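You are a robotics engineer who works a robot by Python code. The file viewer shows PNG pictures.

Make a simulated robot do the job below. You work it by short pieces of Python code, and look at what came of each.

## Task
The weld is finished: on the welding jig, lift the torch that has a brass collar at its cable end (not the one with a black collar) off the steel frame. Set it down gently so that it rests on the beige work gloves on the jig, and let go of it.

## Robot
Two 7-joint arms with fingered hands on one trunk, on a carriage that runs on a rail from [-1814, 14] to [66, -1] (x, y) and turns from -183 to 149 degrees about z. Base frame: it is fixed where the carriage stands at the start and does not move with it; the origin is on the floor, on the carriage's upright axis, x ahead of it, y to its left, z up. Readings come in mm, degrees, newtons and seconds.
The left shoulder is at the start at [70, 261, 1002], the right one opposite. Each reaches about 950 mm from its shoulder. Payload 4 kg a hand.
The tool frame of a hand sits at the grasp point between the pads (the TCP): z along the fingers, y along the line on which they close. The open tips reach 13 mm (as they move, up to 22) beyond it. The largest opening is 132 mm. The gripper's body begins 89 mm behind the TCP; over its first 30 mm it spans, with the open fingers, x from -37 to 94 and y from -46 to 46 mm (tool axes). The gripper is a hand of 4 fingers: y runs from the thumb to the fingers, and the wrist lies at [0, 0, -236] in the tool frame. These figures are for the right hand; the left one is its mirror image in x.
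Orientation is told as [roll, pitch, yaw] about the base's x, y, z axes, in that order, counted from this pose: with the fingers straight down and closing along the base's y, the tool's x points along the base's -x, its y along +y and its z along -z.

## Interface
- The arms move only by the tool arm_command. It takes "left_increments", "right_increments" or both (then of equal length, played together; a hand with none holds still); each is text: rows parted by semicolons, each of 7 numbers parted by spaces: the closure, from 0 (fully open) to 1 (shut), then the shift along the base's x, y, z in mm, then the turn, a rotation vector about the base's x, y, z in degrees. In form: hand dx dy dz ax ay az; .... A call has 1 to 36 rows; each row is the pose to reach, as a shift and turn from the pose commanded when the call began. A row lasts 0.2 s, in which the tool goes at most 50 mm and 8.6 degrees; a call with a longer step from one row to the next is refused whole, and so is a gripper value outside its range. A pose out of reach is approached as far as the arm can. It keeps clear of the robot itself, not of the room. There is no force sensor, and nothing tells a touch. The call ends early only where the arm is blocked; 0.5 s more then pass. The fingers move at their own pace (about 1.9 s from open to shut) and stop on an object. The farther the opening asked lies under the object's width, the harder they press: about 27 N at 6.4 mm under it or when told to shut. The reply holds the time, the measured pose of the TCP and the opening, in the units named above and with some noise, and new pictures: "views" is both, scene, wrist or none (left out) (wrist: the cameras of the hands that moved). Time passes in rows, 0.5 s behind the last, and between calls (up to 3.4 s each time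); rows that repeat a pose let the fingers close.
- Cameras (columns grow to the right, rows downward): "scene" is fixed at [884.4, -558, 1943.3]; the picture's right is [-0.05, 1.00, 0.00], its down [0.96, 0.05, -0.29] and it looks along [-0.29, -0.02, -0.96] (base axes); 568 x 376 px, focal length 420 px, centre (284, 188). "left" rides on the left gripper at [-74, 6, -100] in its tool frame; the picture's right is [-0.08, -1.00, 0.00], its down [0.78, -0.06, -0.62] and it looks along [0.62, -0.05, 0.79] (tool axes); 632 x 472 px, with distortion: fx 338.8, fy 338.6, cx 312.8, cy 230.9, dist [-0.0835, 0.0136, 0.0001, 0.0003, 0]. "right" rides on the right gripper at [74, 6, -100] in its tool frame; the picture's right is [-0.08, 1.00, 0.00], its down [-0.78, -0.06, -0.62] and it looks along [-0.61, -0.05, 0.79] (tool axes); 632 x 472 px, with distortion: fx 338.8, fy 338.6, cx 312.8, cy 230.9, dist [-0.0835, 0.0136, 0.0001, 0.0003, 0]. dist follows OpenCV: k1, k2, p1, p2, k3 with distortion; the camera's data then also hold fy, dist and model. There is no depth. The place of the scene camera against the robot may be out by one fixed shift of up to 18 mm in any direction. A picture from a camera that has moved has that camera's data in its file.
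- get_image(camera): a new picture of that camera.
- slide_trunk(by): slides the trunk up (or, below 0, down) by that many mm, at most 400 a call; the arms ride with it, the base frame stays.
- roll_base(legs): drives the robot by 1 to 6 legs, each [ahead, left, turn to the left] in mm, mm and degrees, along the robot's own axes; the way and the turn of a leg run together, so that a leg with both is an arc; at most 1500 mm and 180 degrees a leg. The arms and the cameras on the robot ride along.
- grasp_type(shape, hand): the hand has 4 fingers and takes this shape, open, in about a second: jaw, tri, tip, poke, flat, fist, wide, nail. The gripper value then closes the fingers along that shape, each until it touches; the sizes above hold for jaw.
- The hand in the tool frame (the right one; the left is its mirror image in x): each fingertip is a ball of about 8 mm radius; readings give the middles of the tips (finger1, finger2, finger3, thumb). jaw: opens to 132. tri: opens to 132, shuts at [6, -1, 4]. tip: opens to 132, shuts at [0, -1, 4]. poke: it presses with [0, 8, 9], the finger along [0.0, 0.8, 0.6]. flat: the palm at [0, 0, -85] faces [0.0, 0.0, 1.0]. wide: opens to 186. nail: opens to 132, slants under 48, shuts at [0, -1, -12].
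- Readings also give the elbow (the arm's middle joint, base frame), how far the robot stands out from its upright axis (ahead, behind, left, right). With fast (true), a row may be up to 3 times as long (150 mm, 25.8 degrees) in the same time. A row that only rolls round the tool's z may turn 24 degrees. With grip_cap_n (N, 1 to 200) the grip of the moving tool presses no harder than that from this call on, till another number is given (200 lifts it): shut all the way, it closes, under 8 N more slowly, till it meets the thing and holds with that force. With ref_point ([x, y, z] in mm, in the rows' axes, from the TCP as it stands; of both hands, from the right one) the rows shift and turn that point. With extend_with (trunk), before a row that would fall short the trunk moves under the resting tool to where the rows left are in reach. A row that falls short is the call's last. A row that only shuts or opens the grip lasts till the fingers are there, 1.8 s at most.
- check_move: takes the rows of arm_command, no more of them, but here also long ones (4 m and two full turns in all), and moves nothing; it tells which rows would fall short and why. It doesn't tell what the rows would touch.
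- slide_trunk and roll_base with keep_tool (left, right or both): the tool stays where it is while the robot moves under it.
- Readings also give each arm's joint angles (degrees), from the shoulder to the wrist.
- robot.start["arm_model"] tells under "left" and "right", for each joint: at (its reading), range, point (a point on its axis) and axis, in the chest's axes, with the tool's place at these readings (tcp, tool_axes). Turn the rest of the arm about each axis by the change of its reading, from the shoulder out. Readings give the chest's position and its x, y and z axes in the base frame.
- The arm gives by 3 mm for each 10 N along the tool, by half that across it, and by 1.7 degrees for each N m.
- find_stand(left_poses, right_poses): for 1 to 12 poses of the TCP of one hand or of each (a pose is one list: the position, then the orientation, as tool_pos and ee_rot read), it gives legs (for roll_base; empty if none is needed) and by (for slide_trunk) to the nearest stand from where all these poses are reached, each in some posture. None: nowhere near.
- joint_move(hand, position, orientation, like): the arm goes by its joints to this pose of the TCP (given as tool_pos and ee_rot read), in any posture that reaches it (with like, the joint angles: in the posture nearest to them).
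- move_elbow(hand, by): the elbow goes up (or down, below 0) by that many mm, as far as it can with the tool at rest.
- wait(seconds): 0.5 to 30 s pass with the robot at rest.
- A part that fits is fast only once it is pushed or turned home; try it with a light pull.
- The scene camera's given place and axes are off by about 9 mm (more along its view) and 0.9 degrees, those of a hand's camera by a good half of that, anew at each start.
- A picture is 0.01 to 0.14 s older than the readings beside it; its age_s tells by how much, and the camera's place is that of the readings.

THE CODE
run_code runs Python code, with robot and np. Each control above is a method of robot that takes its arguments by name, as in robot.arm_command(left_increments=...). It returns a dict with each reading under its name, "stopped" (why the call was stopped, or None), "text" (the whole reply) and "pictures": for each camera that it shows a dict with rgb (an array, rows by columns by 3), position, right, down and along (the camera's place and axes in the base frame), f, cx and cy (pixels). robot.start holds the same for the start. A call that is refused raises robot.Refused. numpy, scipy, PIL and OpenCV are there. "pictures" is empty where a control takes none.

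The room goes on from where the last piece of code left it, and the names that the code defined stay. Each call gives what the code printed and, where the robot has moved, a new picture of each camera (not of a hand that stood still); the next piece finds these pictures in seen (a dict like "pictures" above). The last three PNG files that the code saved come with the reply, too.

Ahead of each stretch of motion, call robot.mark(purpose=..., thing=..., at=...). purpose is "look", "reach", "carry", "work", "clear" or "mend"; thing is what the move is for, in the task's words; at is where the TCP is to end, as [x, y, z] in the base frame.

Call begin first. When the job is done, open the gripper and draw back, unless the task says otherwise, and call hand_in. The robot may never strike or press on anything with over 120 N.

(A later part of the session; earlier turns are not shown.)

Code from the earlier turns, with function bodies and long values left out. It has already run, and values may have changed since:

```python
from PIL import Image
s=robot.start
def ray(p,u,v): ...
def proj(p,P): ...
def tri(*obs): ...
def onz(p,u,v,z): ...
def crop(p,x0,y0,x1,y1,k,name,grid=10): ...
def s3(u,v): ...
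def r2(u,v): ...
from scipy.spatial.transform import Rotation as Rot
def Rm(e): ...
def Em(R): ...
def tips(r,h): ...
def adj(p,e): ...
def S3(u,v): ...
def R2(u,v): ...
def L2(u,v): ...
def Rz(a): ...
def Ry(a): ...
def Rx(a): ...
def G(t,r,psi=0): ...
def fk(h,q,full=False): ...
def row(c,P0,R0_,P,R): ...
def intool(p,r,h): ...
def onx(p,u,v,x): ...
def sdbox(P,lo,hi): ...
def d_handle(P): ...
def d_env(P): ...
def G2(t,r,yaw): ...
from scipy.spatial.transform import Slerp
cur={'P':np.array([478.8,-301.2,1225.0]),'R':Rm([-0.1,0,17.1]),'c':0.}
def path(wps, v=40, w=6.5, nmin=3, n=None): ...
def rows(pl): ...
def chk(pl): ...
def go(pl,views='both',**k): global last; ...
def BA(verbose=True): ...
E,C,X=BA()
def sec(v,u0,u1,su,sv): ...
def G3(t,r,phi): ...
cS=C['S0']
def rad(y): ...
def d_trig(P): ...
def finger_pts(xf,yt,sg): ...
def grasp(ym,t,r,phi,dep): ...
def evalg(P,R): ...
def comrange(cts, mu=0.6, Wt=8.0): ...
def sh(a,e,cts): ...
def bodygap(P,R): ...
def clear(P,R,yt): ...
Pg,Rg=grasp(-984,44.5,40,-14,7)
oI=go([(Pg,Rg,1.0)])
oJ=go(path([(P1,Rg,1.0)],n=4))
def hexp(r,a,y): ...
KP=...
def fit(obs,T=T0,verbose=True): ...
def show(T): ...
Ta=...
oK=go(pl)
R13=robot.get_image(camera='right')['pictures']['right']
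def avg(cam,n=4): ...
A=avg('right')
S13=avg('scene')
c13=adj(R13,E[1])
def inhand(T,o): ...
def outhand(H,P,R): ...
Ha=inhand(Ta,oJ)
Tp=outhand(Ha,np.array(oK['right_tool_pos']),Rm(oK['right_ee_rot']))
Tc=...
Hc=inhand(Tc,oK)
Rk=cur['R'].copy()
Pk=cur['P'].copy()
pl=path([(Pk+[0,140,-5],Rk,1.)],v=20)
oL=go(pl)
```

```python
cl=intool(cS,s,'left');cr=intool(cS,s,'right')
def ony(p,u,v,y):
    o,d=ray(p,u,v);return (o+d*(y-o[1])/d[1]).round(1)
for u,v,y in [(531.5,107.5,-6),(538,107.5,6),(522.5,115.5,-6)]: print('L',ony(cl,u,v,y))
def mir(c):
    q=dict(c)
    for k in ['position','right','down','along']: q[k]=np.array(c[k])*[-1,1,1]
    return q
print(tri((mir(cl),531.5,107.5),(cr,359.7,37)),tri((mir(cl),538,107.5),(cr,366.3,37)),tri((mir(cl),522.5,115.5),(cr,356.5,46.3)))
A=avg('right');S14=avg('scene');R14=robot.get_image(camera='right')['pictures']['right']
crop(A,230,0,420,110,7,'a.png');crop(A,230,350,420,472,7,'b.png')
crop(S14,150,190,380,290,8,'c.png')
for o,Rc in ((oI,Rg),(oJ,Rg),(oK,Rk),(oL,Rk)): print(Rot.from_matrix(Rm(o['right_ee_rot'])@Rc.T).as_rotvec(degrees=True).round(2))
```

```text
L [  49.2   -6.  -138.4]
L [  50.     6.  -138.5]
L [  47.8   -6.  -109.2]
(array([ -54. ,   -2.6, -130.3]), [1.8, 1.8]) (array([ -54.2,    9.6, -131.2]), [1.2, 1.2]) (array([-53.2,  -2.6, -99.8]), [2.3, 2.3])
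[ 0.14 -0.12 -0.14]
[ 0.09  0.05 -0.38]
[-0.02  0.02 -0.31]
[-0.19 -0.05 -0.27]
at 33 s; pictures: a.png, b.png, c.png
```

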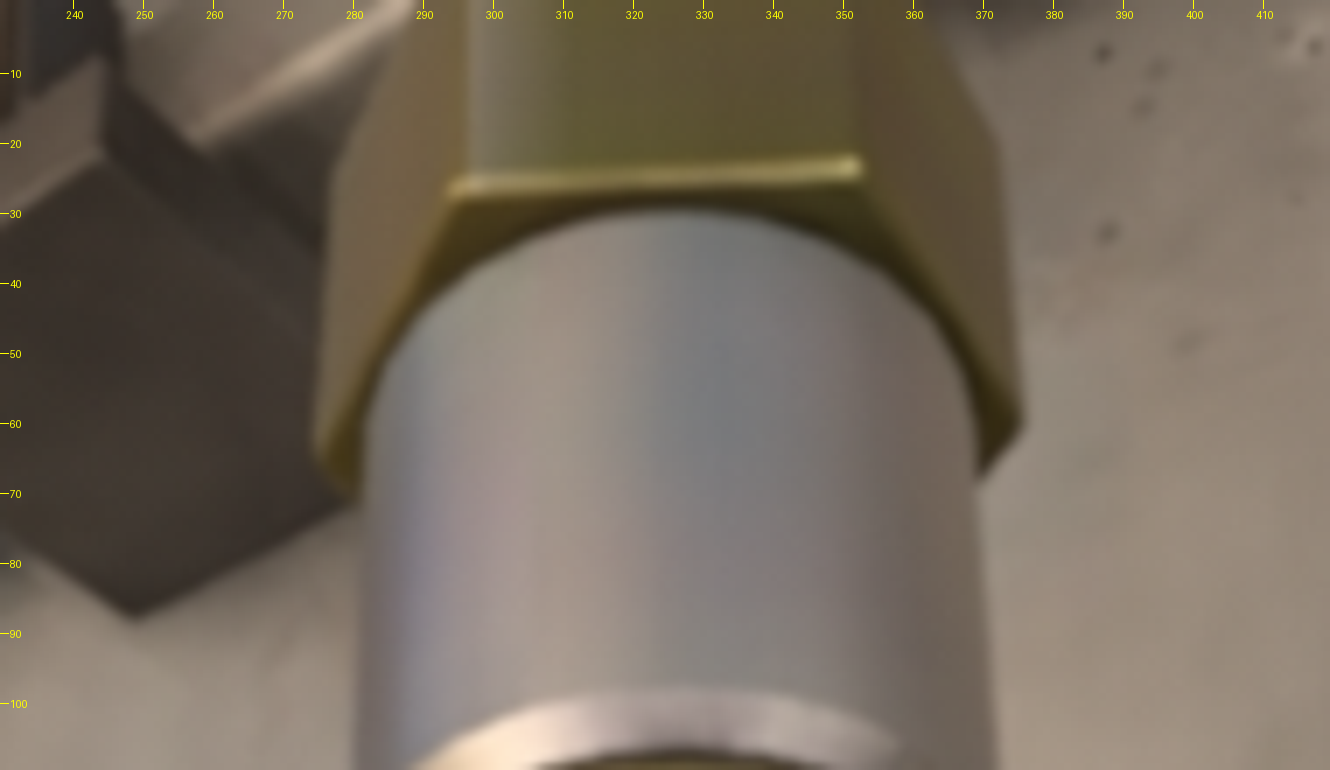

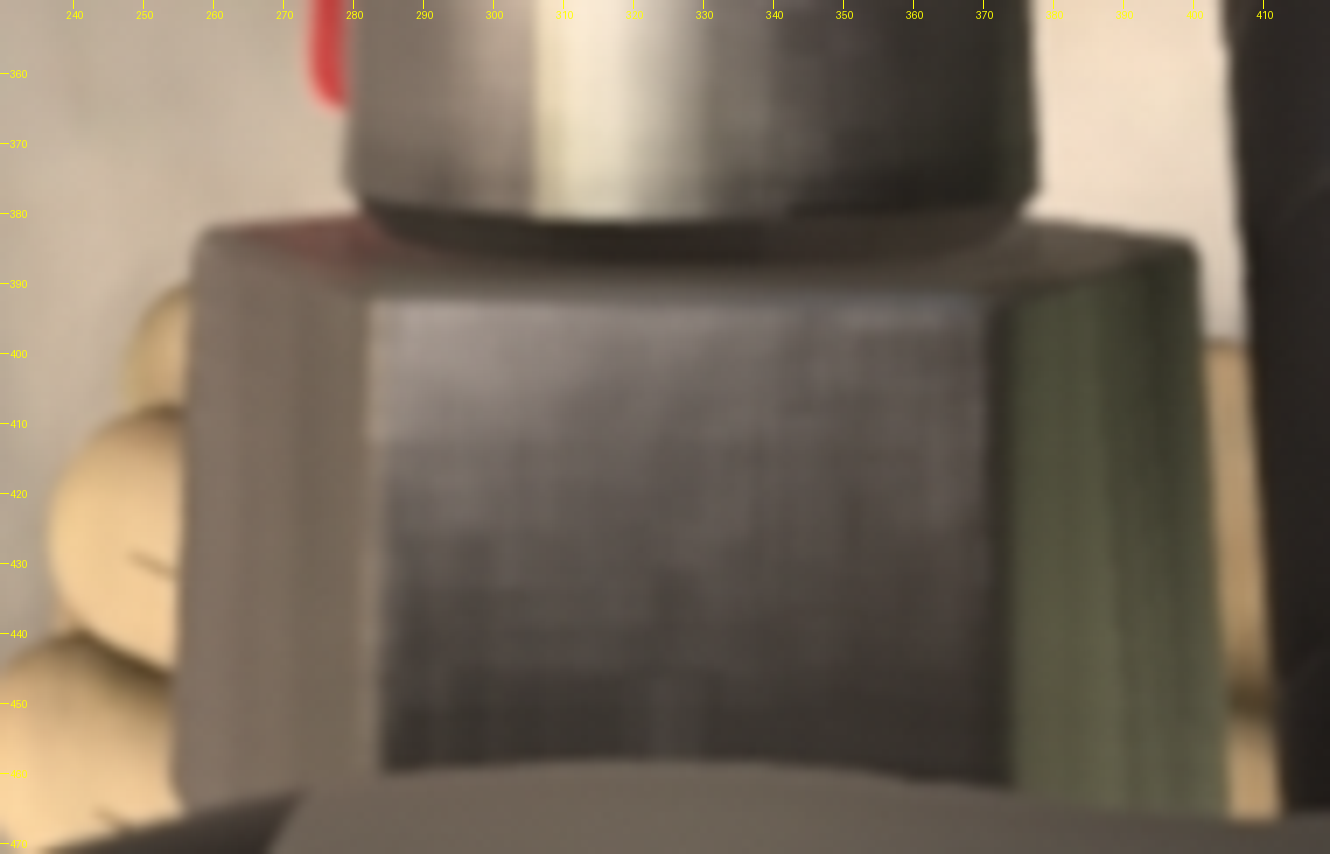

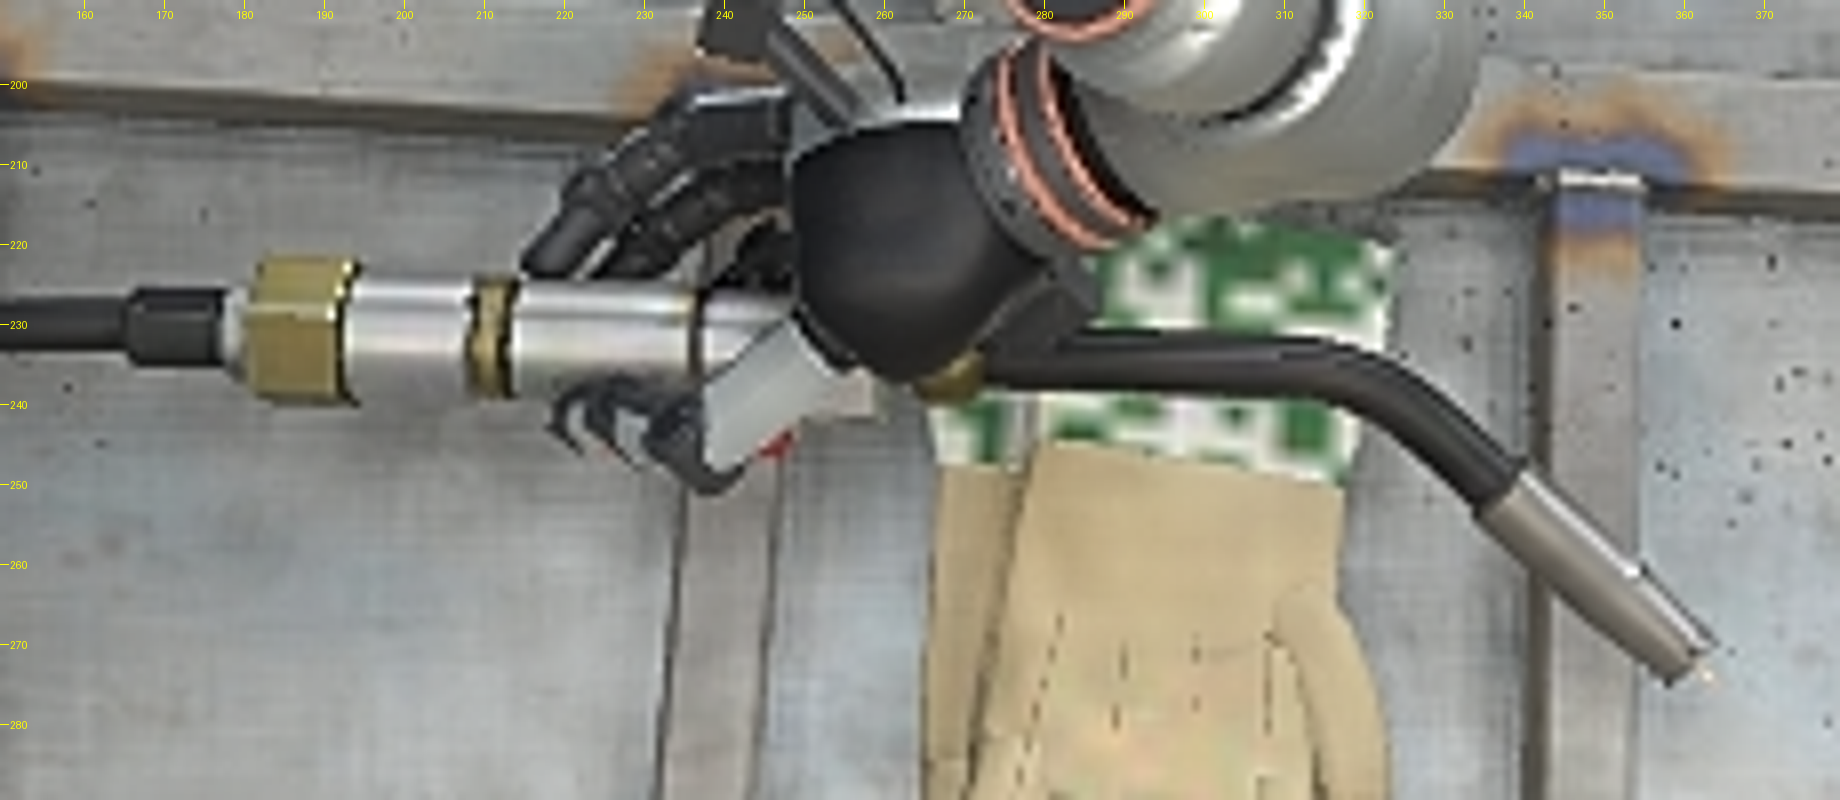

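```python
c14=adj(R14,E[1])
Tp=outhand(Hc,np.array(oL['right_tool_pos']),Rm(oL['right_ee_rot']));show(Tp)
Td=fit([('blkA',c14,282.5,392,2),('blkB',c14,371.5,391.5,2),('blkC',c14,400,384.5,2),('blkD',c14,257.5,382.5,2),('colA',c14,294,26,2),('colB',c14,352,23,2),('colD',c14,274.5,65,2),('colC',c14,375.5,60.5,2),('nut',cS,268,234,1),('tip',cS,361,272.5,.7),('nozb',cS,337,250.3,.7),('col',cS,187,230.7,.7),('bend',cS,314,235.5,2)],Tp)
Hd=inhand(Td,oL)
sag=np.array([2.3,-2.6,-4.3])
def TR_(hd,pit,roll): return Rz(hd-90)@Rx(pit)@Ry(roll)
def hand_for(Tt,H): 
    R=Tt[1]@H[1].T;return Tt[0]-R@H[0],R
def d_env2(P):
    return np.minimum.reduce([sdbox(P,[600,-652,800],[1250,-625,915]),sdbox(P,[600,-387.5,800],[1250,-360,915]),sdbox(P,[586,-1071,800],[627,300,915]),sdbox(P,[636,-552,800],[888,-436,893]),sdbox(P,[645,-595,800],[875,-470,882]),sdbox(P,[525,-580,800],[580,-480,935]),sdbox(P,[535,-515,800],[560,-490,1005]),P[...,2]-870])
th=np.linspace(0,6.28,40)
BODY=np.array([[40*np.sign(np.cos(a))*abs(np.cos(a))**.6,46*np.sign(np.sin(a))*abs(np.sin(a))**.6,z] for a in th for z in (-87,-100,-120,-138)]+[[-55,y,z] for y in(-8,10) for z in (-98,-115,-135)]+[[48*np.cos(a),48*np.sin(a),z] for a in th for z in (-160,-200,-236,-270)])
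def handclear(P,R,yts):
    out=[]
    for (xf,sg),yt in zip([(23,1),(0,1),(-23,1),(0,-1)],yts):
        p,r=finger_pts(xf,yt,sg);out.append(round(float((d_env2(p@R.T+P)-r).min())))
    return out,round(float(d_env2(BODY@R.T+P).min()))
for hd,pit,roll,x in [(88,-2.9,30,705),(92,-2.9,30,712),(88,2,30,705),(88,7,30,705)]:
    Rt=TR_(hd,pit,roll);o=np.array([x,-640,938.3])-Rt@np.array(KP['col']);Tt=(o,Rt);show(Tt)
    P,R=hand_for(Tt,Hd);print(P.round(1),Em(R).round(1),handclear(P,R,[23,26,5,19.5]),handclear(P,R,[31,31,31,32]))
    pl=path([(P-sag+[0,0,25],R,1.),(P-sag,R,1.)],v=25);o=robot.check_move(right_increments=rows(pl));print(o['text'].split('\n')[0][:300])
```

```text
heading 89.0 pitch 7.1 roll 30.3 {'relief': [708.0, -811.0, 973.0], 'col': [708.0, -760.0, 979.0], 'nut': [712.0, -573.0, 1003.0], 'bend': [714.0, -466.0, 1016.0], 'tip': [789.0, -360.0, 986.0]} block [ 711.2 -601.9  999. ]
res [ 0.3 -0.1 -0.4  0.5  0.3 -0.1 -0.5  0.4  0.1  0.   0.1  0.2 -0.4  0.3
  0.3  0.4 -1.  -0.7 -2.7 -0.  -1.2 -0.2 -0.8 -0.3  0.1 -0.2]
heading 89.8 pitch 6.7 roll 29.7 {'relief': [710.0, -814.0, 977.0], 'col': [710.0, -763.0, 983.0], 'nut': [711.0, -575.0, 1005.0], 'bend': [711.0, -469.0, 1017.0], 'tip': [786.0, -362.0, 987.0]} block [ 710.9 -604.5 1001.1]
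heading 88.0 pitch -2.9 roll 30.0 {'relief': [703.0, -691.0, 941.0], 'col': [705.0, -640.0, 938.0], 'nut': [712.0, -451.0, 929.0], 'bend': [715.0, -345.0, 923.0], 'tip': [793.0, -246.0, 875.0]} block [ 710.6 -480.8  930.2]
[ 713.8 -548.1  936. ] [-49.9  50.7  50.3] ([32, 20, 10, 43], 33) ([28, 18, 0, 49], 33)
every row is in reach
heading 92.0 pitch -2.9 roll 30.0 {'relief': [714.0, -691.0, 941.0], 'col': [712.0, -640.0, 938.0], 'nut': [705.0, -451.0, 929.0], 'bend': [702.0, -345.0, 923.0], 'tip': [772.0, -241.0, 875.0]} block [ 706.4 -480.8  930.2]
[ 714.4 -547.7  936. ] [-49.9  50.7  54.3] ([31, 20, 10, 43], 34) ([27, 18, 0, 49], 34)
every row is in reach
heading 88.0 pitch 2.0 roll 30.0 {'relief': [703.0, -691.0, 937.0], 'col': [705.0, -640.0, 938.0], 'nut': [712.0, -451.0, 945.0], 'bend': [715.0, -344.0, 949.0], 'tip': [793.0, -243.0, 910.0]} block [ 710.6 -480.7  943.9]
[ 713.8 -548.2  943.9] [-45.6  46.8  53.6] ([40, 27, 20, 51], 47) ([37, 25, 8, 57], 47)
every row is in reach
heading 88.0 pitch 7.0 roll 30.0 {'relief': [703.0, -691.0, 932.0], 'col': [705.0, -640.0, 938.0], 'nut': [712.0, -453.0, 961.0], 'bend': [715.0, -346.0, 974.0], 'tip': [793.0, -242.0, 944.0]} block [ 710.5 -481.8  957.7]
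[ 713.8 -549.1  951.9] [-41.7  42.6  56.3] ([49, 35, 30, 58], 59) ([44, 33, 17, 65], 59)
every row is in reach
at 33 s; pictures: scene
```

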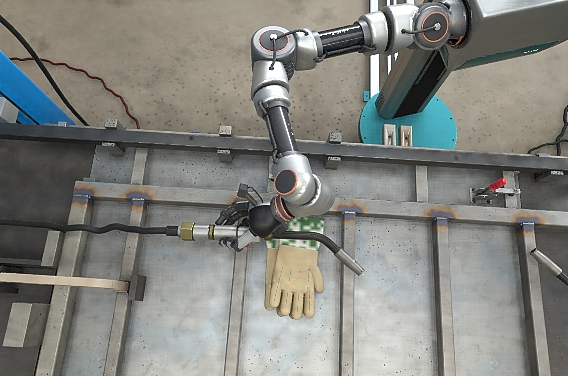

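```python
Rt=TR_(89,-2.8,26);Tt=(np.array([703,-641,938.2])-Rt@np.array(KP['col']),Rt);show(Tt)
Pm,Rmid=hand_for(Tt,Hd);print(Pm.round(1),Em(Rmid).round(1),handclear(Pm,Rmid,[23,26,5,19.5]),handclear(Pm,Rmid,[31,31,31,32]))
robot.mark(purpose="carry",thing="torch with the brass collar",at=[round(float(v)) for v in Pm])
Rh=Slerp([0,1],Rot.from_matrix([cur['R'],Rmid]))(0.6).as_matrix()
pl=path([(Pm-sag+[0,-18,42],Rh,1.),(Pm-sag+[0,0,12],Rmid,1.)],v=18,w=2)
for P,R,c in pl:
    T=outhand(Hd,P+sag,R);pts_=np.array([T[0]+T[1]@np.array(KP[k],float) for k in ['col','nut','bend','nozb','tip']])
    print(P.round(),(d_env2(pts_)-[23,14,9,11,10]).round(),handclear(P+sag,R,[23,26,5,19.5]))
o=chk(pl)
```

```text
heading 89.0 pitch -2.8 roll 26.0 {'relief': [702.0, -692.0, 941.0], 'col': [703.0, -641.0, 938.0], 'nut': [706.0, -452.0, 929.0], 'bend': [708.0, -345.0, 924.0], 'tip': [787.0, -246.0, 881.0]} block [ 705.8 -481.7  930.4]
[ 710.  -548.9  936.4] [-54.6  48.1  47.9] ([25, 19, 9, 45], 31) ([22, 16, -1, 51], 31)
[ 713. -660. 1000.] [ 84.  93. 115.  82.  62.] ([78, 59, 52, 82], 86)
[ 712. -643. 1000.] [ 84.  96. 103.  76.  61.] ([74, 56, 51, 80], 82)
[ 711. -623.  998.] [71. 92. 90. 70. 65.] ([72, 55, 50, 79], 78)
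[ 709. -605.  995.] [59. 88. 80. 64. 71.] ([70, 53, 53, 77], 75)
[ 709. -589.  992.] [50. 83. 71. 60. 79.] ([68, 55, 58, 78], 73)
[ 708. -576.  988.] [42. 77. 64. 58. 72.] ([68, 59, 58, 81], 71)
[ 708. -564.  983.] [37. 71. 56. 57. 62.] ([67, 54, 53, 83], 69)
[ 708. -555.  972.] [29. 57. 39. 53. 43.] ([56, 44, 42, 76], 57)
[ 708. -549.  959.] [18. 42. 23. 47. 23.] ([43, 32, 29, 63], 45)
[ 708. -546.  953.] [12. 34. 16. 37. 13.] ([36, 26, 21, 57], 39)
10 every row is in reach
right fingertips at the last pose, as now bent (base frame): [[681.0, -562.0, 955.0], [689.0, -553.0, 936.0], [717.0, -539.0, 930.0], [726.0, -547.0, 962.0]]
at 33 s; pictures: scene
```

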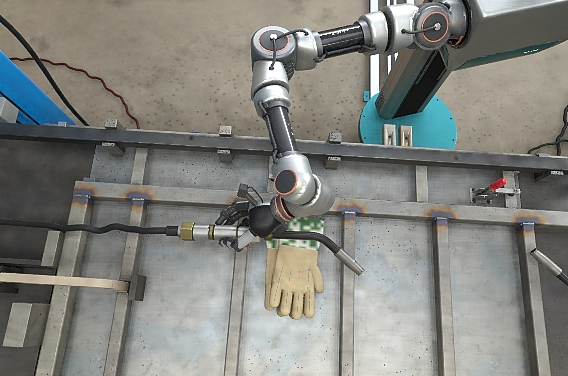

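```python
def chest(o): return np.array(o['chest position']),np.array(o['chest axes']).T
def simik(o,pl):
    cp,cR=chest(o);q=np.array(o['right_joint angles'],float);out=[]
    for P,R,c in pl:
        Pt=cR.T@(P-cp);Rt=cR.T@R
        for it in range(15):
            p,r=fk('right',q);e=np.r_[Pt-p,300*Rot.from_matrix(Rt@r.T).as_rotvec()]
            J=np.zeros((6,7))
            for i in range(7):
                dq=q.copy();dq[i]+=.01;p2,r2=fk('right',dq);J[:,i]=np.r_[p2-p,300*Rot.from_matrix(r2@r.T).as_rotvec()]/.01
            q=q+J.T@np.linalg.solve(J@J.T+.01*np.eye(6),e)
            if np.linalg.norm(e)<.05: break
        p,r,Jp=fk('right',q,True);out.append((q.copy(),cp+cR@Jp[3],cp+cR@Jp[5]))
    return out
def segd(a,b,p):
    t=np.clip((p-a)@(b-a)/((b-a)@(b-a)),0,1);return np.linalg.norm(a+t*(b-a)-p)
pl2=pl+[(Pm,Rmid,1.)]
for q,el,wr in simik(oL,pl2): print(q.round(),el.round(),wr.round(),round(segd(el,wr,np.array([546,-503,1001]))),round(segd(el,wr,np.array([440,-417,948]))))
```

```text
[  53.   94.  -42.   94. -144.   93.   26.] [ 326. -584. 1121.] [ 642. -474. 1128.] 125 214
[  53.   93.  -42.   97. -146.   96.   28.] [ 331. -583. 1117.] [ 640. -455. 1124.] 121 206
[  53.   92.  -42.  100. -147.  100.   29.] [ 337. -581. 1112.] [ 638. -433. 1119.] 118 196
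[  52.   90.  -41.  102. -149.  103.   31.] [ 345. -578. 1106.] [ 637. -414. 1113.] 114 186
[  52.   89.  -42.  104. -151.  106.   32.] [ 352. -575. 1100.] [ 635. -396. 1106.] 111 177
[  52.   87.  -42.  106. -153.  108.   33.] [ 359. -572. 1093.] [ 634. -380. 1098.] 108 168
[  52.   86.  -42.  107. -155.  110.   34.] [ 366. -569. 1087.] [ 634. -367. 1090.] 104 160
[  51.   84.  -43.  109. -158.  111.   36.] [ 372. -565. 1080.] [ 633. -354. 1072.] 97 148
[  50.   83.  -44.  109. -160.  112.   38.] [ 377. -562. 1073.] [ 633. -345. 1054.] 89 136
[  50.   82.  -45.  110. -161.  113.   39.] [ 379. -561. 1070.] [ 633. -342. 1044.] 86 131
[  48.   82.  -46.  109. -162.  111.   41.] [ 380. -560. 1066.] [ 635. -344. 1028.] 79 124
at 33 s; pictures: none, as the robot has not moved
```

```python
Rt=TR_(92,-2.8,26);Tt=(np.array([708,-641,938.2])-Rt@np.array(KP['col']),Rt);show(Tt)
Pm,Rmid=hand_for(Tt,Hd);print(Pm.round(1),Em(Rmid).round(1),handclear(Pm,Rmid,[23,26,5,19.5]),handclear(Pm,Rmid,[31,31,31,32]))
Rh=Slerp([0,1],Rot.from_matrix([cur['R'],Rmid]))(0.6).as_matrix()
pl=path([(Pm-sag+[0,-18,42],Rh,1.),(Pm-sag+[0,0,13],Rmid,1.)],v=17,w=2)
chk(pl)
oM=go(pl)
print('dev',(np.array(oM['right_tool_pos'])-cur['P']).round(1))
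A=avg('right');S15=avg('scene');R15=robot.get_image(camera='right')['pictures']['right']
crop(A,230,0,420,110,7,'a.png');crop(A,230,350,420,472,7,'b.png')
crop(S15,200,190,430,290,8,'c.png')
```

```text
heading 92.0 pitch -2.8 roll 26.0 {'relief': [710.0, -692.0, 941.0], 'col': [708.0, -641.0, 938.0], 'nut': [701.0, -452.0, 929.0], 'bend': [698.0, -346.0, 924.0], 'tip': [771.0, -242.0, 881.0]} block [ 702.4 -481.8  930.4]
[ 710.2 -548.7  936.4] [-54.6  48.1  50.9] ([25, 18, 9, 45], 28) ([21, 15, -1, 51], 28)
11 every row is in reach
right fingertips at the last pose, as now bent (base frame): [[682.0, -564.0, 956.0], [690.0, -554.0, 937.0], [717.0, -539.0, 931.0], [726.0, -546.0, 963.0]]
stopped None
time_s 35.4
right_tool_pos [710.6, -550.4, 949.4]
right_ee_rot [-54.5, 48.0, 51.0]
right_gripper_width 22.8
right_fingertips [[22.9, 23.3, 4.1], [0.5, 25.9, 6.2], [-23.2, 4.8, 5.2], [0.4, -19.4, 1.9]]
right_joint angles [47.7, 84.1, -44.6, 110.4, -160.0, 108.8, 39.3]
right_elbow [374.6, -562.7, 1076.6]
chest position [63.9, -1.3, 1100.8]
cmd [ 707.9 -546.1  953.7] [-54.6  48.1  50.9]
dev [ 2.7 -4.3 -4.3]
at 36 s; pictures: scene, right, a.png, b.png, c.png
```

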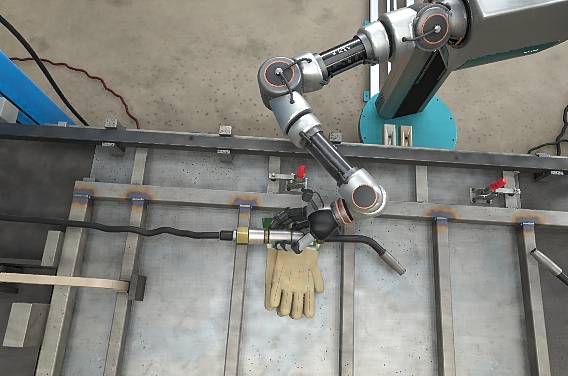

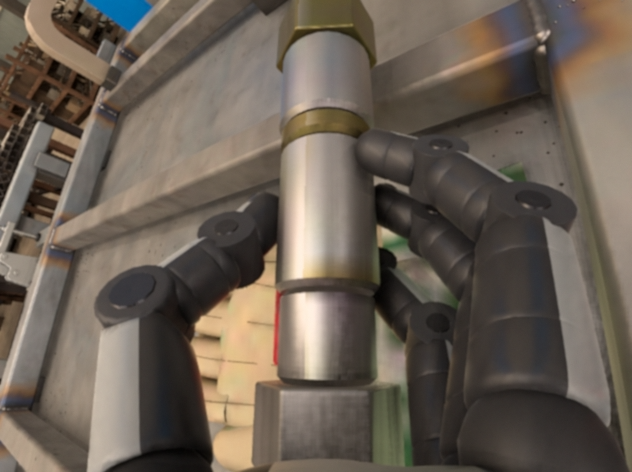

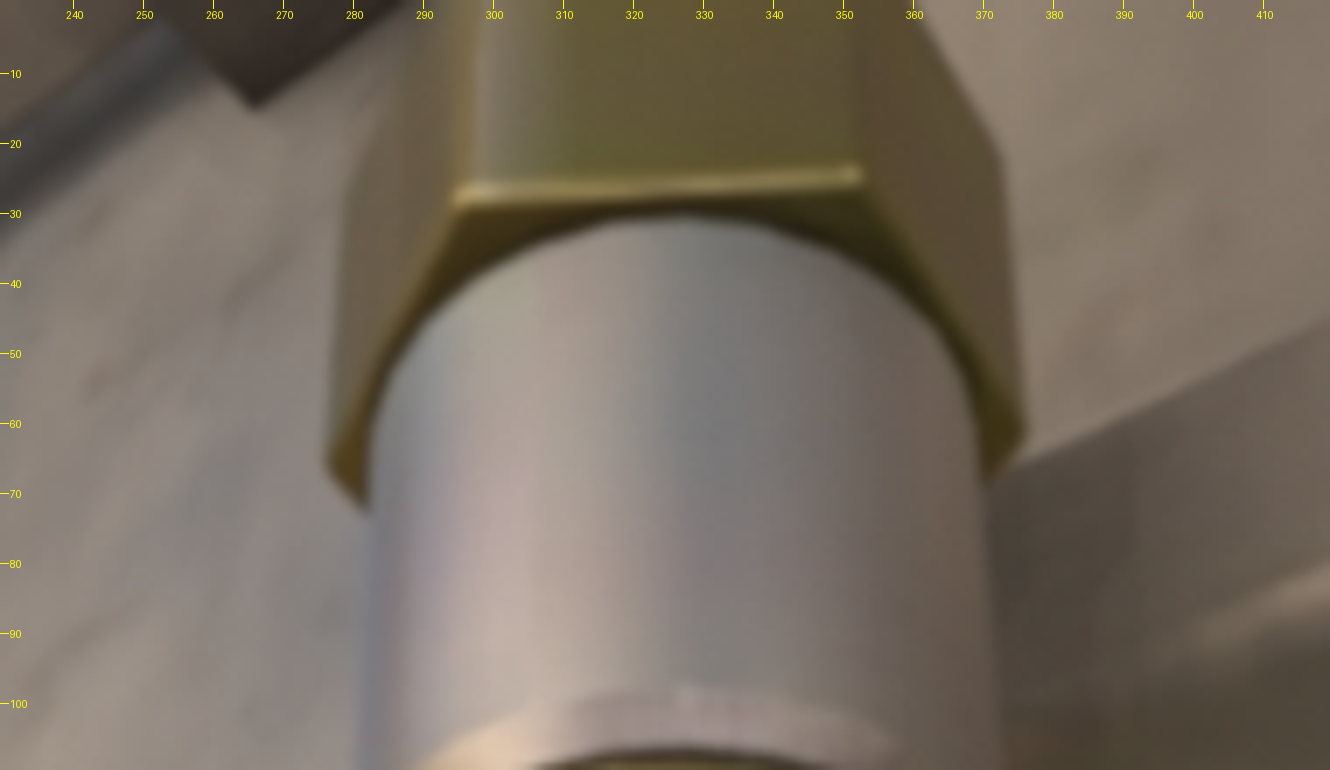

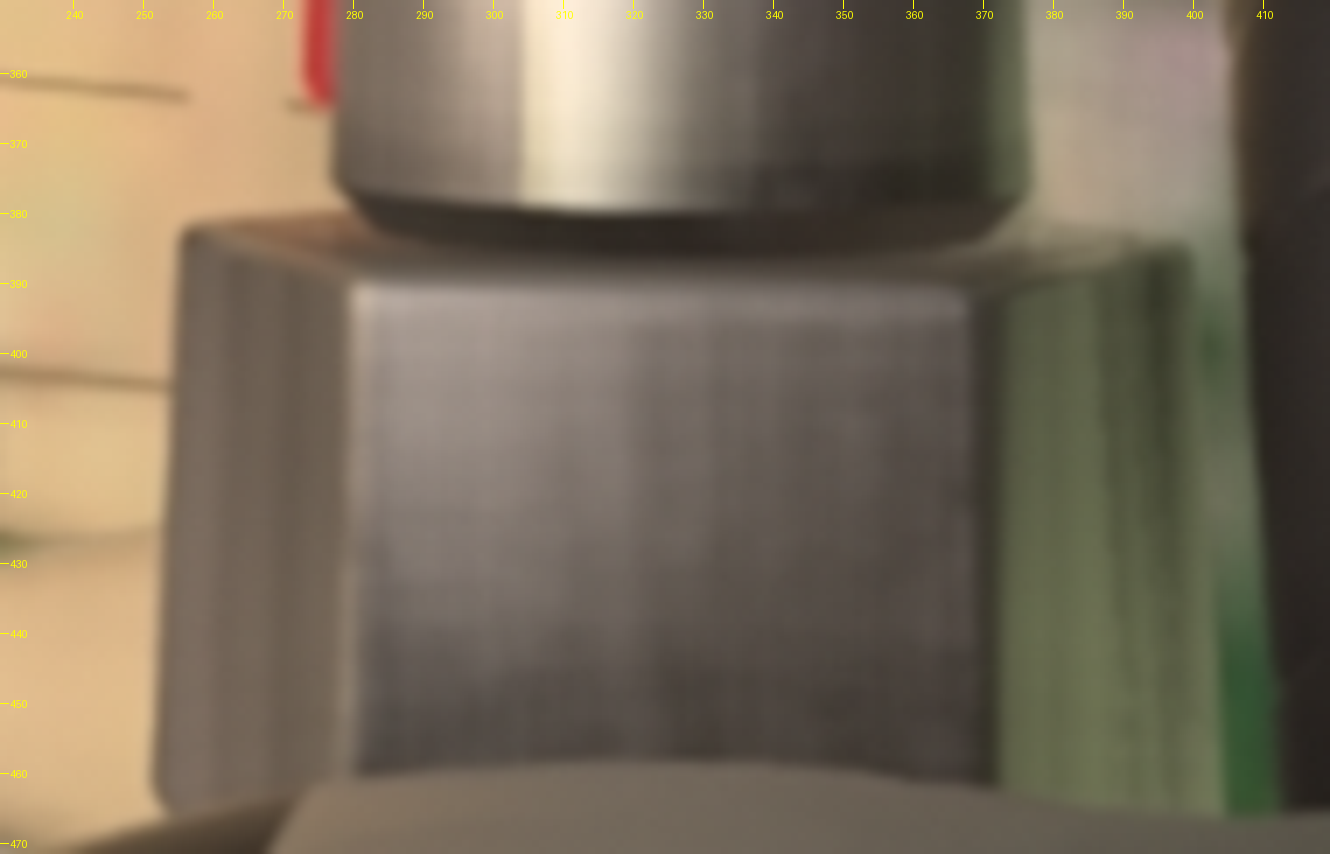

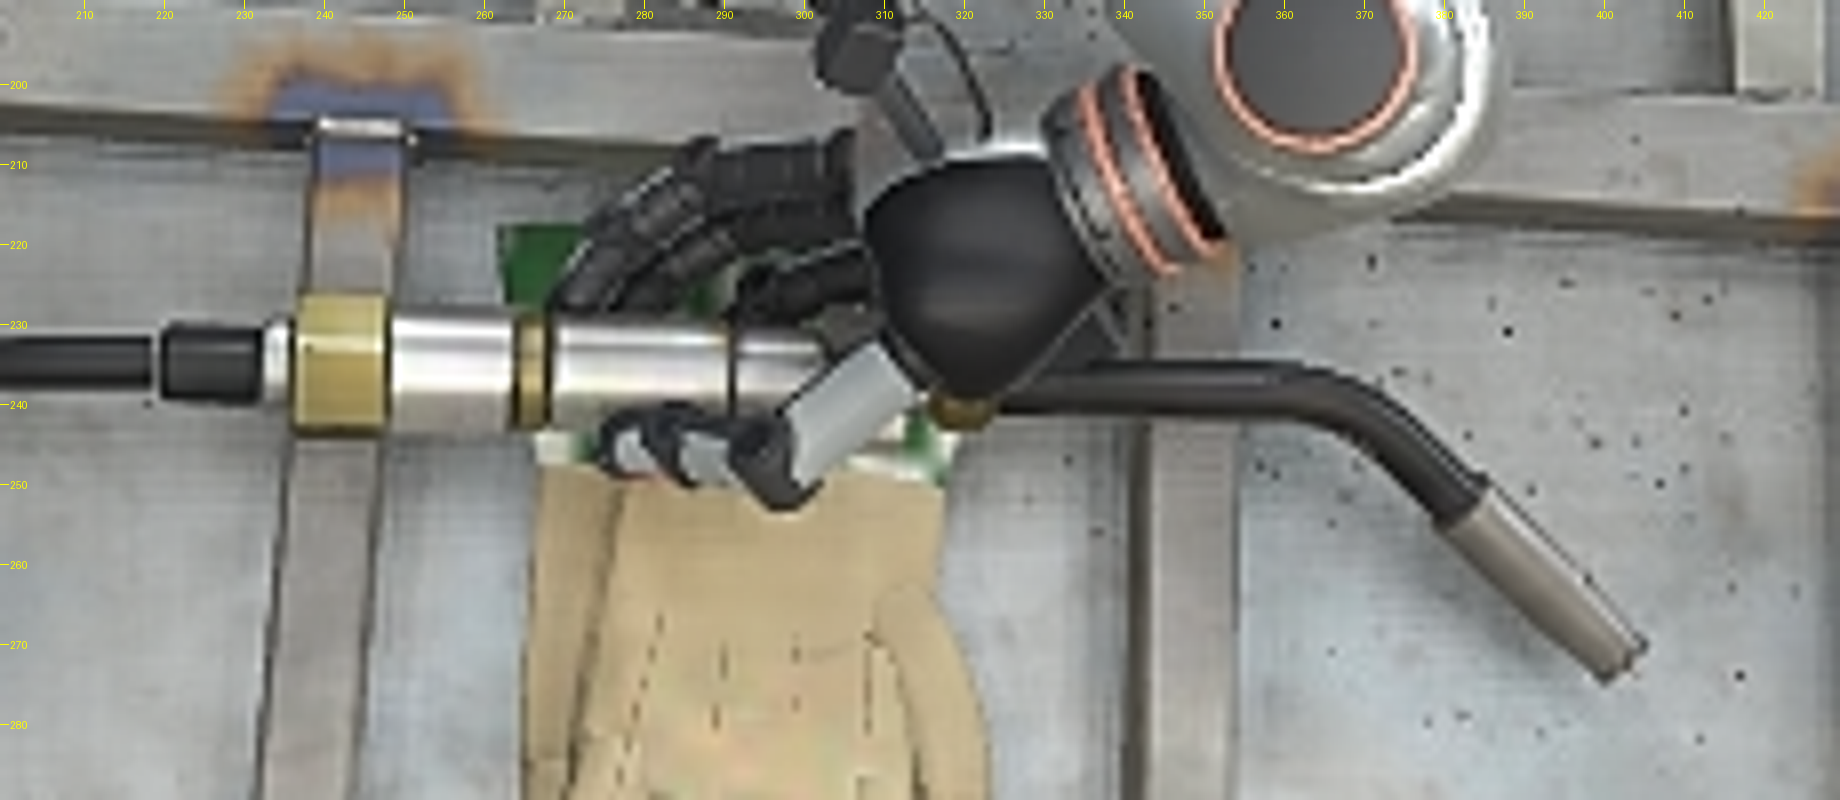

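```python
c15=adj(R15,E[1])
Tp=outhand(Hd,np.array(oM['right_tool_pos']),Rm(oM['right_ee_rot']));show(Tp)
Te=fit([('blkA',c15,280,391,2),('blkB',c15,369.5,391.5,2),('blkC',c15,399,384.5,2),('blkD',c15,255.5,382.5,2),('colA',c15,295,27.5,2),('colB',c15,352,24,2),('colD',c15,276,66,2),('colC',c15,376,61.5,2),('nut',cS,320,237.5,1),('tip',cS,402.5,272.3,.7),('nozb',cS,382.3,252,.7),('col',cS,242,235,.7),('bend',cS,360,238,2)],Tp)
pl=path([(cur['P']+[1,0.5,-16],cur['R'],1.)],n=6)
oN=go(pl)
print('dev',(np.array(oN['right_tool_pos'])-cur['P']).round(1))
crop(oN['pictures']['scene'],200,190,430,290,8,'c.png')
Image.fromarray(np.concatenate([R15['rgb'],oN['pictures']['right']['rgb']],1)).save('a.png')
```

```text
heading 92.0 pitch -2.7 roll 26.0 {'relief': [710.0, -694.0, 953.0], 'col': [708.0, -643.0, 951.0], 'nut': [702.0, -454.0, 942.0], 'bend': [698.0, -347.0, 937.0], 'tip': [771.0, -243.0, 895.0]} block [ 702.8 -483.5  943.5]
res [ 0.1 -0.2 -0.2  0.2  0.5  0.3 -0.7  0.3  0.  -0.3  0.4  0.1 -0.7  0.3
  0.3  0.6 -1.3 -0.5 -1.4  0.  -0.6 -0.2 -2.6  0.2  1.3 -0. ]
heading 92.0 pitch -1.7 roll 26.5 {'relief': [711.0, -692.0, 953.0], 'col': [709.0, -641.0, 952.0], 'nut': [702.0, -452.0, 946.0], 'bend': [699.0, -345.0, 943.0], 'tip': [772.0, -240.0, 902.0]} block [ 703.4 -481.2  947.2]
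stopped None
time_s 38.4
right_tool_pos [711.6, -549.2, 934.4]
right_ee_rot [-54.5, 48.1, 50.7]
right_gripper_width 22.6
right_fingertips [[22.9, 23.3, 4.1], [0.5, 25.9, 6.2], [-23.2, 5.1, 5.7], [0.4, -19.4, 1.9]]
right_joint angles [46.3, 83.6, -45.5, 110.0, -160.7, 108.1, 41.2]
right_elbow [371.4, -561.7, 1074.1]
chest position [63.7, -0.8, 1100.8]
cmd [ 708.9 -545.6  937.7] [-54.6  48.1  50.9]
dev [ 2.7 -3.6 -3.3]
at 38 s; pictures: scene, right, c.png, a.png
```

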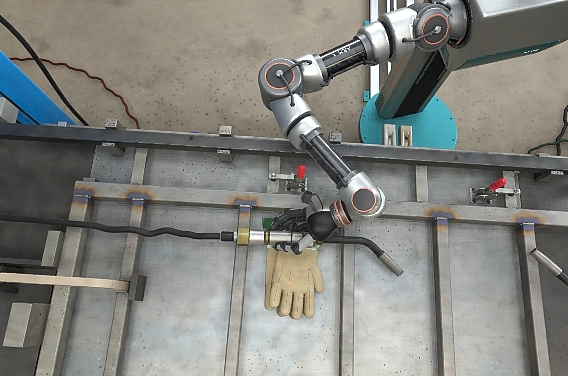

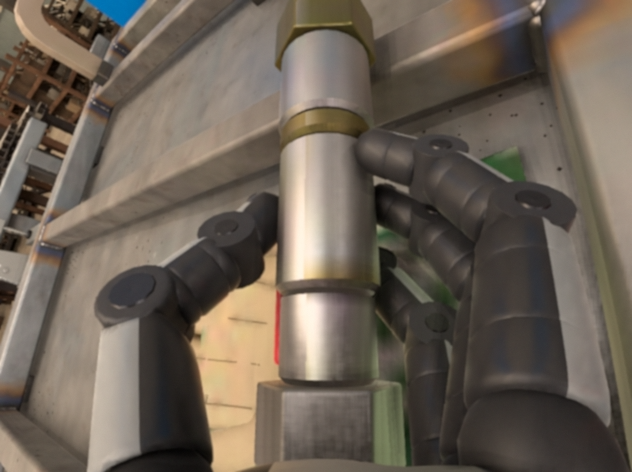

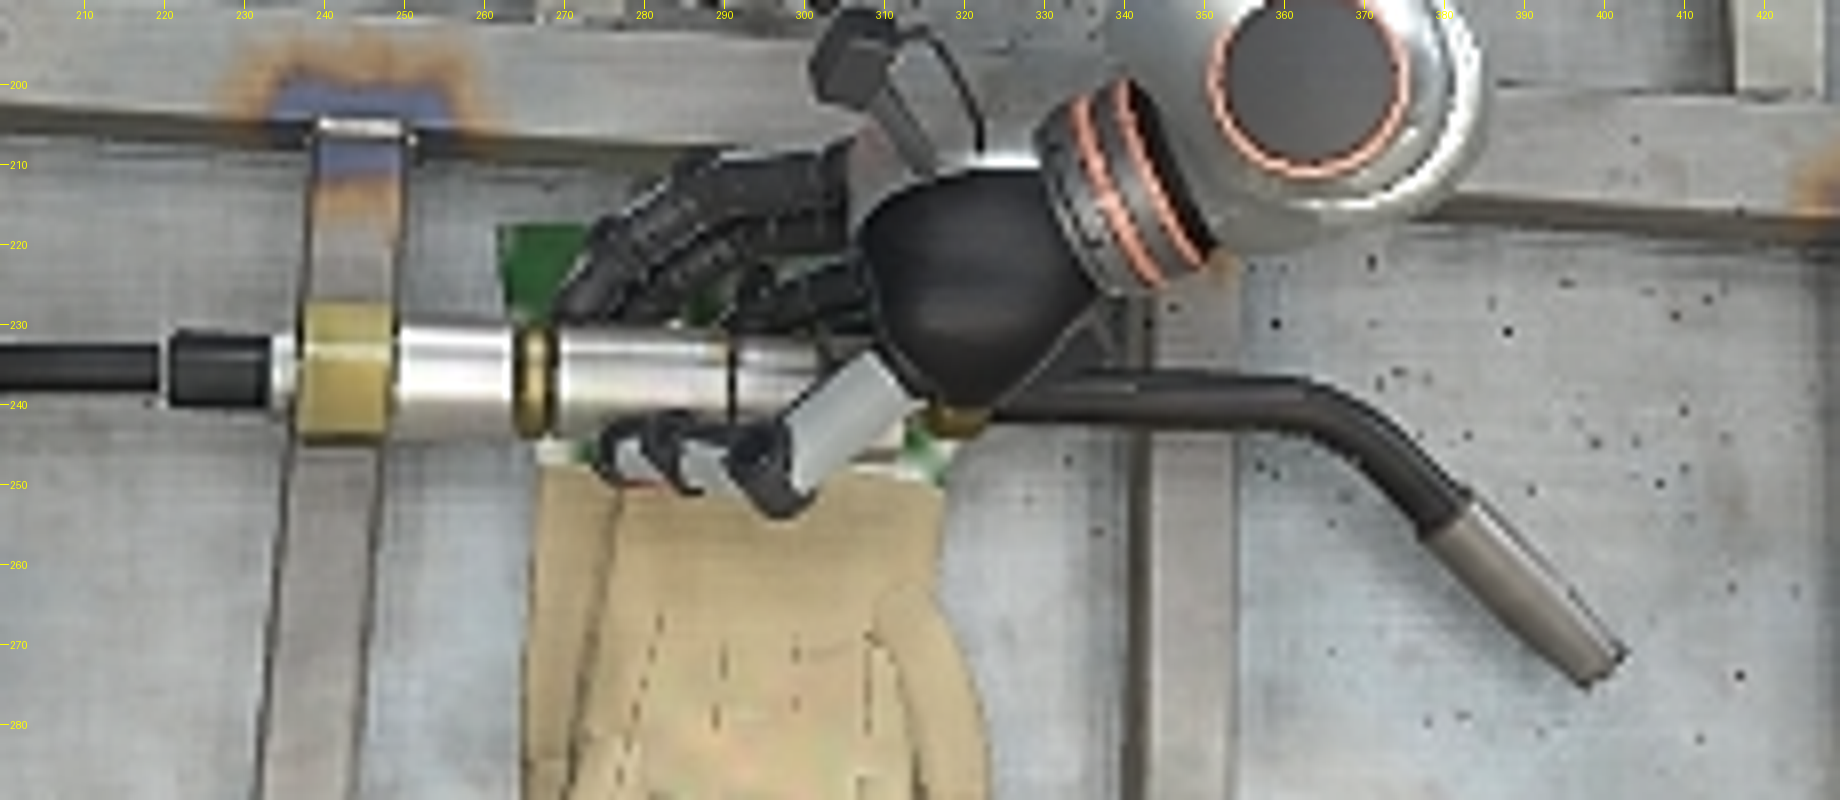

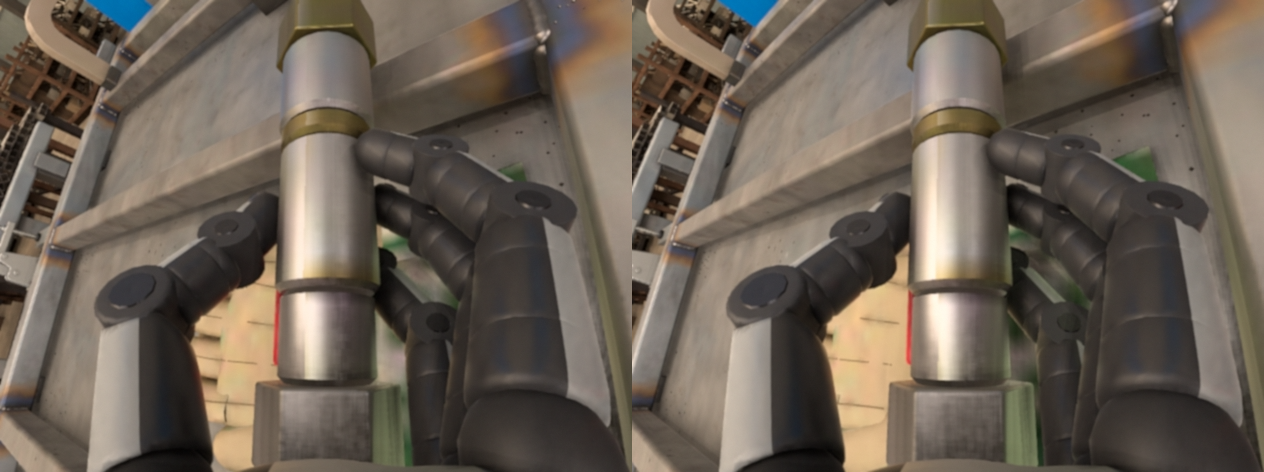

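```python
off=np.array([1.3,-0.5,-0.6])
Trest=(np.array([709.5,-640,938.2])-TR_(92,-2.8,26)@np.array(KP['col']),TR_(92,-2.8,26))
def trad(sy): return np.select([sy<-186,sy<-156,sy<-118,sy<-53,sy<-23,sy<0,sy<28],[11,22.5,19.2,17.4,15.7,22.5,14],9)
def d_torch(Q,T):
    q=(Q-T[0])@T[1];return np.hypot(q[...,0],q[...,2])-trad(q[...,1])
def d_trg(Q,T):
    q=(Q-T[0])@T[1];return np.minimum(sdbox(q,[25.5,-83.3,-6.8],[31.3,-27,6.8]),sdbox(q,[10,-38,-6.8],[31,-26,6.8]))
def yt_of(c): return float(np.interp(c,[0,.1,.42,.6,.635,1],[74,67.5,47,34,31.5,8]))
def clr(P,R,c,T,yts=None):
    e=[];h=[];t=[]
    for i,(xf,sg) in enumerate([(23,1),(0,1),(-23,1),(0,-1)]):
        p,r=finger_pts(xf,yt_of(c) if yts is None else yts[i],sg);Q=(p+[0,1.5,1.5])@R.T+P
        e.append(round((d_env2(Q)-r).min()));h.append(round((d_torch(Q,T)-r).min()));t.append(round((d_trg(Q,T)-r).min()))
    B=BODY@R.T+P
    return 'env',e,'torch',h,'trig',min(t),'body',round(d_env2(B).min()),round(d_torch(B,T).min())
def grasp2(T,sg,t,r,dep):
    # r: lean about the torch's axis, counted in the torch's own flat frame
    R=T[1]@G2(t,r,90);n=T[1]@Ry(-r)@np.array([0,0,1.])
    return T[0]+T[1]@np.array([0,sg,0])-dep*n-5*R[:,2]-0.75*R[:,1],R,n
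Rr=Rx(-0.8)@cur['R'];Pr=cur['P']+[0,0,-3]
n1=np.cross(Trest[1][:,1],Rr[:,1]);n1/=np.linalg.norm(n1);n1*=np.sign(n1[2]);print(n1)
Pg3,Rg3,n3=grasp2(Trest,-97,2,4,12);print(Pg3,Em(Rg3),clr(Pg3,Rg3,.6,Trest),clr(Pg3,Rg3,.6,Trest,[24]*4))
rel=[(Pr+[0,0,1.5],Rr,1.),(Pr,Rr,1.),(Pr,Rr,.87),(Pr+1*n1,Rr,.8),(Pr+3*n1+1.5*Rr[:,1],Rr,.72),(Pr+8*n1+2.5*Rr[:,1],Rr,.64),(Pr+18*n1+3*Rr[:,1],Rr,.6),(Pr+32*n1+3*Rr[:,1],Rr,.58)]
for P,R,c in rel: print(P.round(),c,clr(P+off,R,c,Trest))
sv=dict(cur);cur['P'],cur['R'],cur['c']=rel[-1]
Ppre3=Pg3+45*n3
Rh=Slerp([0,1],Rot.from_matrix([Rr,Rg3]))(0.45).as_matrix()
sw=path([(Pg3+[-5,6,58]-off,Rh,.55),(Ppre3-off,Rg3,.58)],v=25,w=7.5);cur.update(sv)
for P,R,c in sw: print(P.round(),round(c,2),clr(P+off,R,c,Trest))
chk(rel+sw+[(Pg3-off,Rg3,.58)])
for q,el,wr in simik(oN,rel+sw+[(Pg3-off,Rg3,.58)])[7::2]: print(q.round(),el.round(),wr.round())
```

```text
[-0.54806361  0.02178083  0.83615302]
[ 704.99916173 -566.35718402  927.81061417] [22.04886094  4.65407472 92.75156062] ('env', [33, 36, 32, 15], 'torch', [10, 12, 12, 9], 'trig', 5, 'body', 89, 62) ('env', [31, 33, 28, 18], 'torch', [1, 3, 3, 0], 'trig', 3, 'body', 89, 62)
[ 709. -546.  936.] 1.0 ('env', [28, 21, 7, 36], 'torch', [-10, -19, -4, -14], 'trig', 5, 'body', 26, -1)
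[ 709. -546.  935.] 1.0 ('env', [27, 20, 5, 35], 'torch', [-11, -18, -2, -14], 'trig', 5, 'body', 25, -3)
[ 709. -546.  935.] 0.87 ('env', [24, 19, 2, 39], 'torch', [-6, -11, 3, -6], 'trig', 6, 'body', 25, -3)
[ 708. -546.  936.] 0.8 ('env', [22, 17, 1, 42], 'torch', [-2, -7, 5, -2], 'trig', 8, 'body', 26, -2)
[ 706. -546.  936.] 0.72 ('env', [20, 14, 0, 46], 'torch', [4, 0, 8, 1], 'trig', 11, 'body', 25, -2)
[ 702. -546.  940.] 0.64 ('env', [20, 10, 1, 53], 'torch', [12, 6, 10, 6], 'trig', 17, 'body', 24, 3)
[ 697. -546.  948.] 0.6 ('env', [24, 12, 7, 62], 'torch', [21, 11, 10, 10], 'trig', 27, 'body', 27, 13)
[ 689. -545.  960.] 0.58 ('env', [32, 19, 7, 75], 'torch', [33, 19, 12, 19], 'trig', 41, 'body', 35, 27)
[ 689. -547.  963.] 0.58 ('env', [37, 24, 13, 77], 'torch', [34, 20, 11, 21], 'trig', 43, 'body', 42, 33)
[ 691. -550.  970.] 0.57 ('env', [47, 33, 23, 82], 'torch', [36, 22, 12, 26], 'trig', 46, 'body', 55, 45)
[ 692. -553.  977.] 0.57 ('env', [53, 44, 32, 86], 'torch', [40, 26, 14, 31], 'trig', 50, 'body', 64, 55)
[ 694. -556.  982.] 0.56 ('env', [61, 52, 42, 88], 'torch', [43, 29, 17, 34], 'trig', 53, 'body', 76, 62)
[ 696. -559.  985.] 0.56 ('env', [68, 57, 48, 89], 'torch', [45, 33, 21, 35], 'trig', 54, 'body', 86, 73)
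[ 699. -560.  986.] 0.55 ('env', [71, 61, 52, 86], 'torch', [45, 34, 24, 35], 'trig', 52, 'body', 96, 81)
[ 702. -561.  986.] 0.56 ('env', [74, 64, 56, 83], 'torch', [44, 35, 26, 33], 'trig', 49, 'body', 106, 87)
[ 705. -562.  985.] 0.56 ('env', [76, 68, 60, 79], 'torch', [43, 34, 27, 31], 'trig', 45, 'body', 118, 97)
[ 708. -562.  984.] 0.56 ('env', [76, 71, 64, 75], 'torch', [40, 34, 27, 29], 'trig', 41, 'body', 129, 103)
[ 712. -563.  981.] 0.57 ('env', [75, 74, 68, 69], 'torch', [36, 32, 27, 26], 'trig', 37, 'body', 140, 107)
[ 715. -563.  977.] 0.57 ('env', [72, 76, 72, 62], 'torch', [29, 28, 26, 24], 'trig', 31, 'body', 146, 109)
[ 719. -563.  973.] 0.58 ('env', [68, 76, 74, 56], 'torch', [24, 25, 23, 23], 'trig', 26, 'body', 135, 109)
[ 720. -563.  970.] 0.58 ('env', [66, 77, 74, 52], 'torch', [21, 22, 22, 22], 'trig', 24, 'body', 129, 107)
22 every row is in reach
right fingertips at the last pose, as now bent (base frame): [[683.0, -589.0, 935.0], [679.0, -567.0, 932.0], [697.0, -543.0, 922.0], [722.0, -566.0, 919.0]]
[  47.   87.  -44.  115. -159.  111.   40.] [ 360. -571. 1087.] [ 603. -343. 1048.]
[  50.   87.  -42.  111. -150.  110.   34.] [ 357. -572. 1093.] [ 615. -359. 1087.]
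[  54.   86.  -38.  101. -140.  111.   22.] [ 365. -569. 1093.] [ 642. -389. 1141.]
[  59.   82.  -35.   90. -135.  116.   10.] [ 385. -558. 1084.] [ 676. -423. 1178.]
[  65.   76.  -34.   76. -135.  122.   -2.] [ 415. -540. 1077.] [ 715. -460. 1198.]
[  72.   69.  -35.   59. -138.  128.  -14.] [ 449. -514. 1079.] [ 759. -499. 1204.]
[  82.   63.  -38.   40. -146.  130.  -26.] [ 483. -482. 1097.] [ 799. -534. 1193.]
[  72.   65.  -35.   42. -139.  128.  -24.] [ 469. -495. 1072.] [ 791. -544. 1147.]
at 38 s; pictures: scene
```

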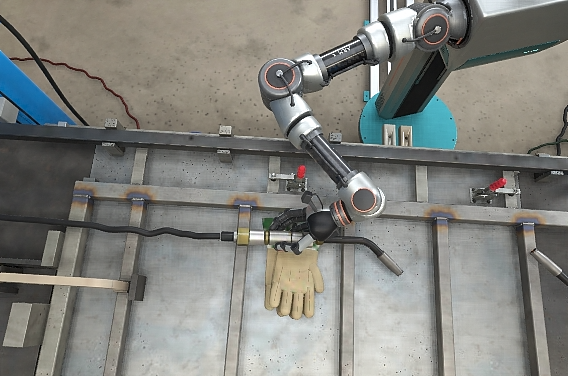

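```python
Rr=Rx(-0.5)@cur['R']
rel=[(Pr+[0,0,1.5],Rr,1.),(Pr,Rr,1.),(Pr,Rr,.9),(Pr,Rr,.83),(Pr+1.5*n1+.5*Rr[:,1],Rr,.76),(Pr+4*n1+1.5*Rr[:,1],Rr,.69),(Pr+9*n1+2.5*Rr[:,1],Rr,.62),(Pr+18*n1+3*Rr[:,1],Rr,.58),(Pr+30*n1+3*Rr[:,1]+[0,0,2],Rr,.58)]
oO=go(rel)
print('dev',(np.array(oO['right_tool_pos'])-cur['P']).round(1))
crop(oO['pictures']['scene'],200,190,430,330,7,'c.png')
Image.fromarray(oO['pictures']['right']['rgb']).resize((632*2,472*2),Image.LANCZOS).save('a.png')
```

```text
stopped None
time_s 40.7
right_tool_pos [692.4, -545.1, 960.8]
right_ee_rot [-55.1, 48.4, 50.4]
right_gripper_width 58.3
right_fingertips [[23.4, 37.5, 5.1], [-0.2, 39.2, 5.2], [-22.6, 40.8, 3.7], [0.1, -37.1, 3.7]]
right_joint angles [47.2, 86.5, -44.1, 114.2, -158.5, 110.7, 40.4]
right_elbow [362.2, -571.8, 1085.8]
chest position [62.2, 0.4, 1101.9]
cmd [ 690.  -545.3  960.2] [-55.1  48.5  50.6]
dev [2.4 0.2 0.6]
at 41 s; pictures: scene, right, c.png, a.png
```

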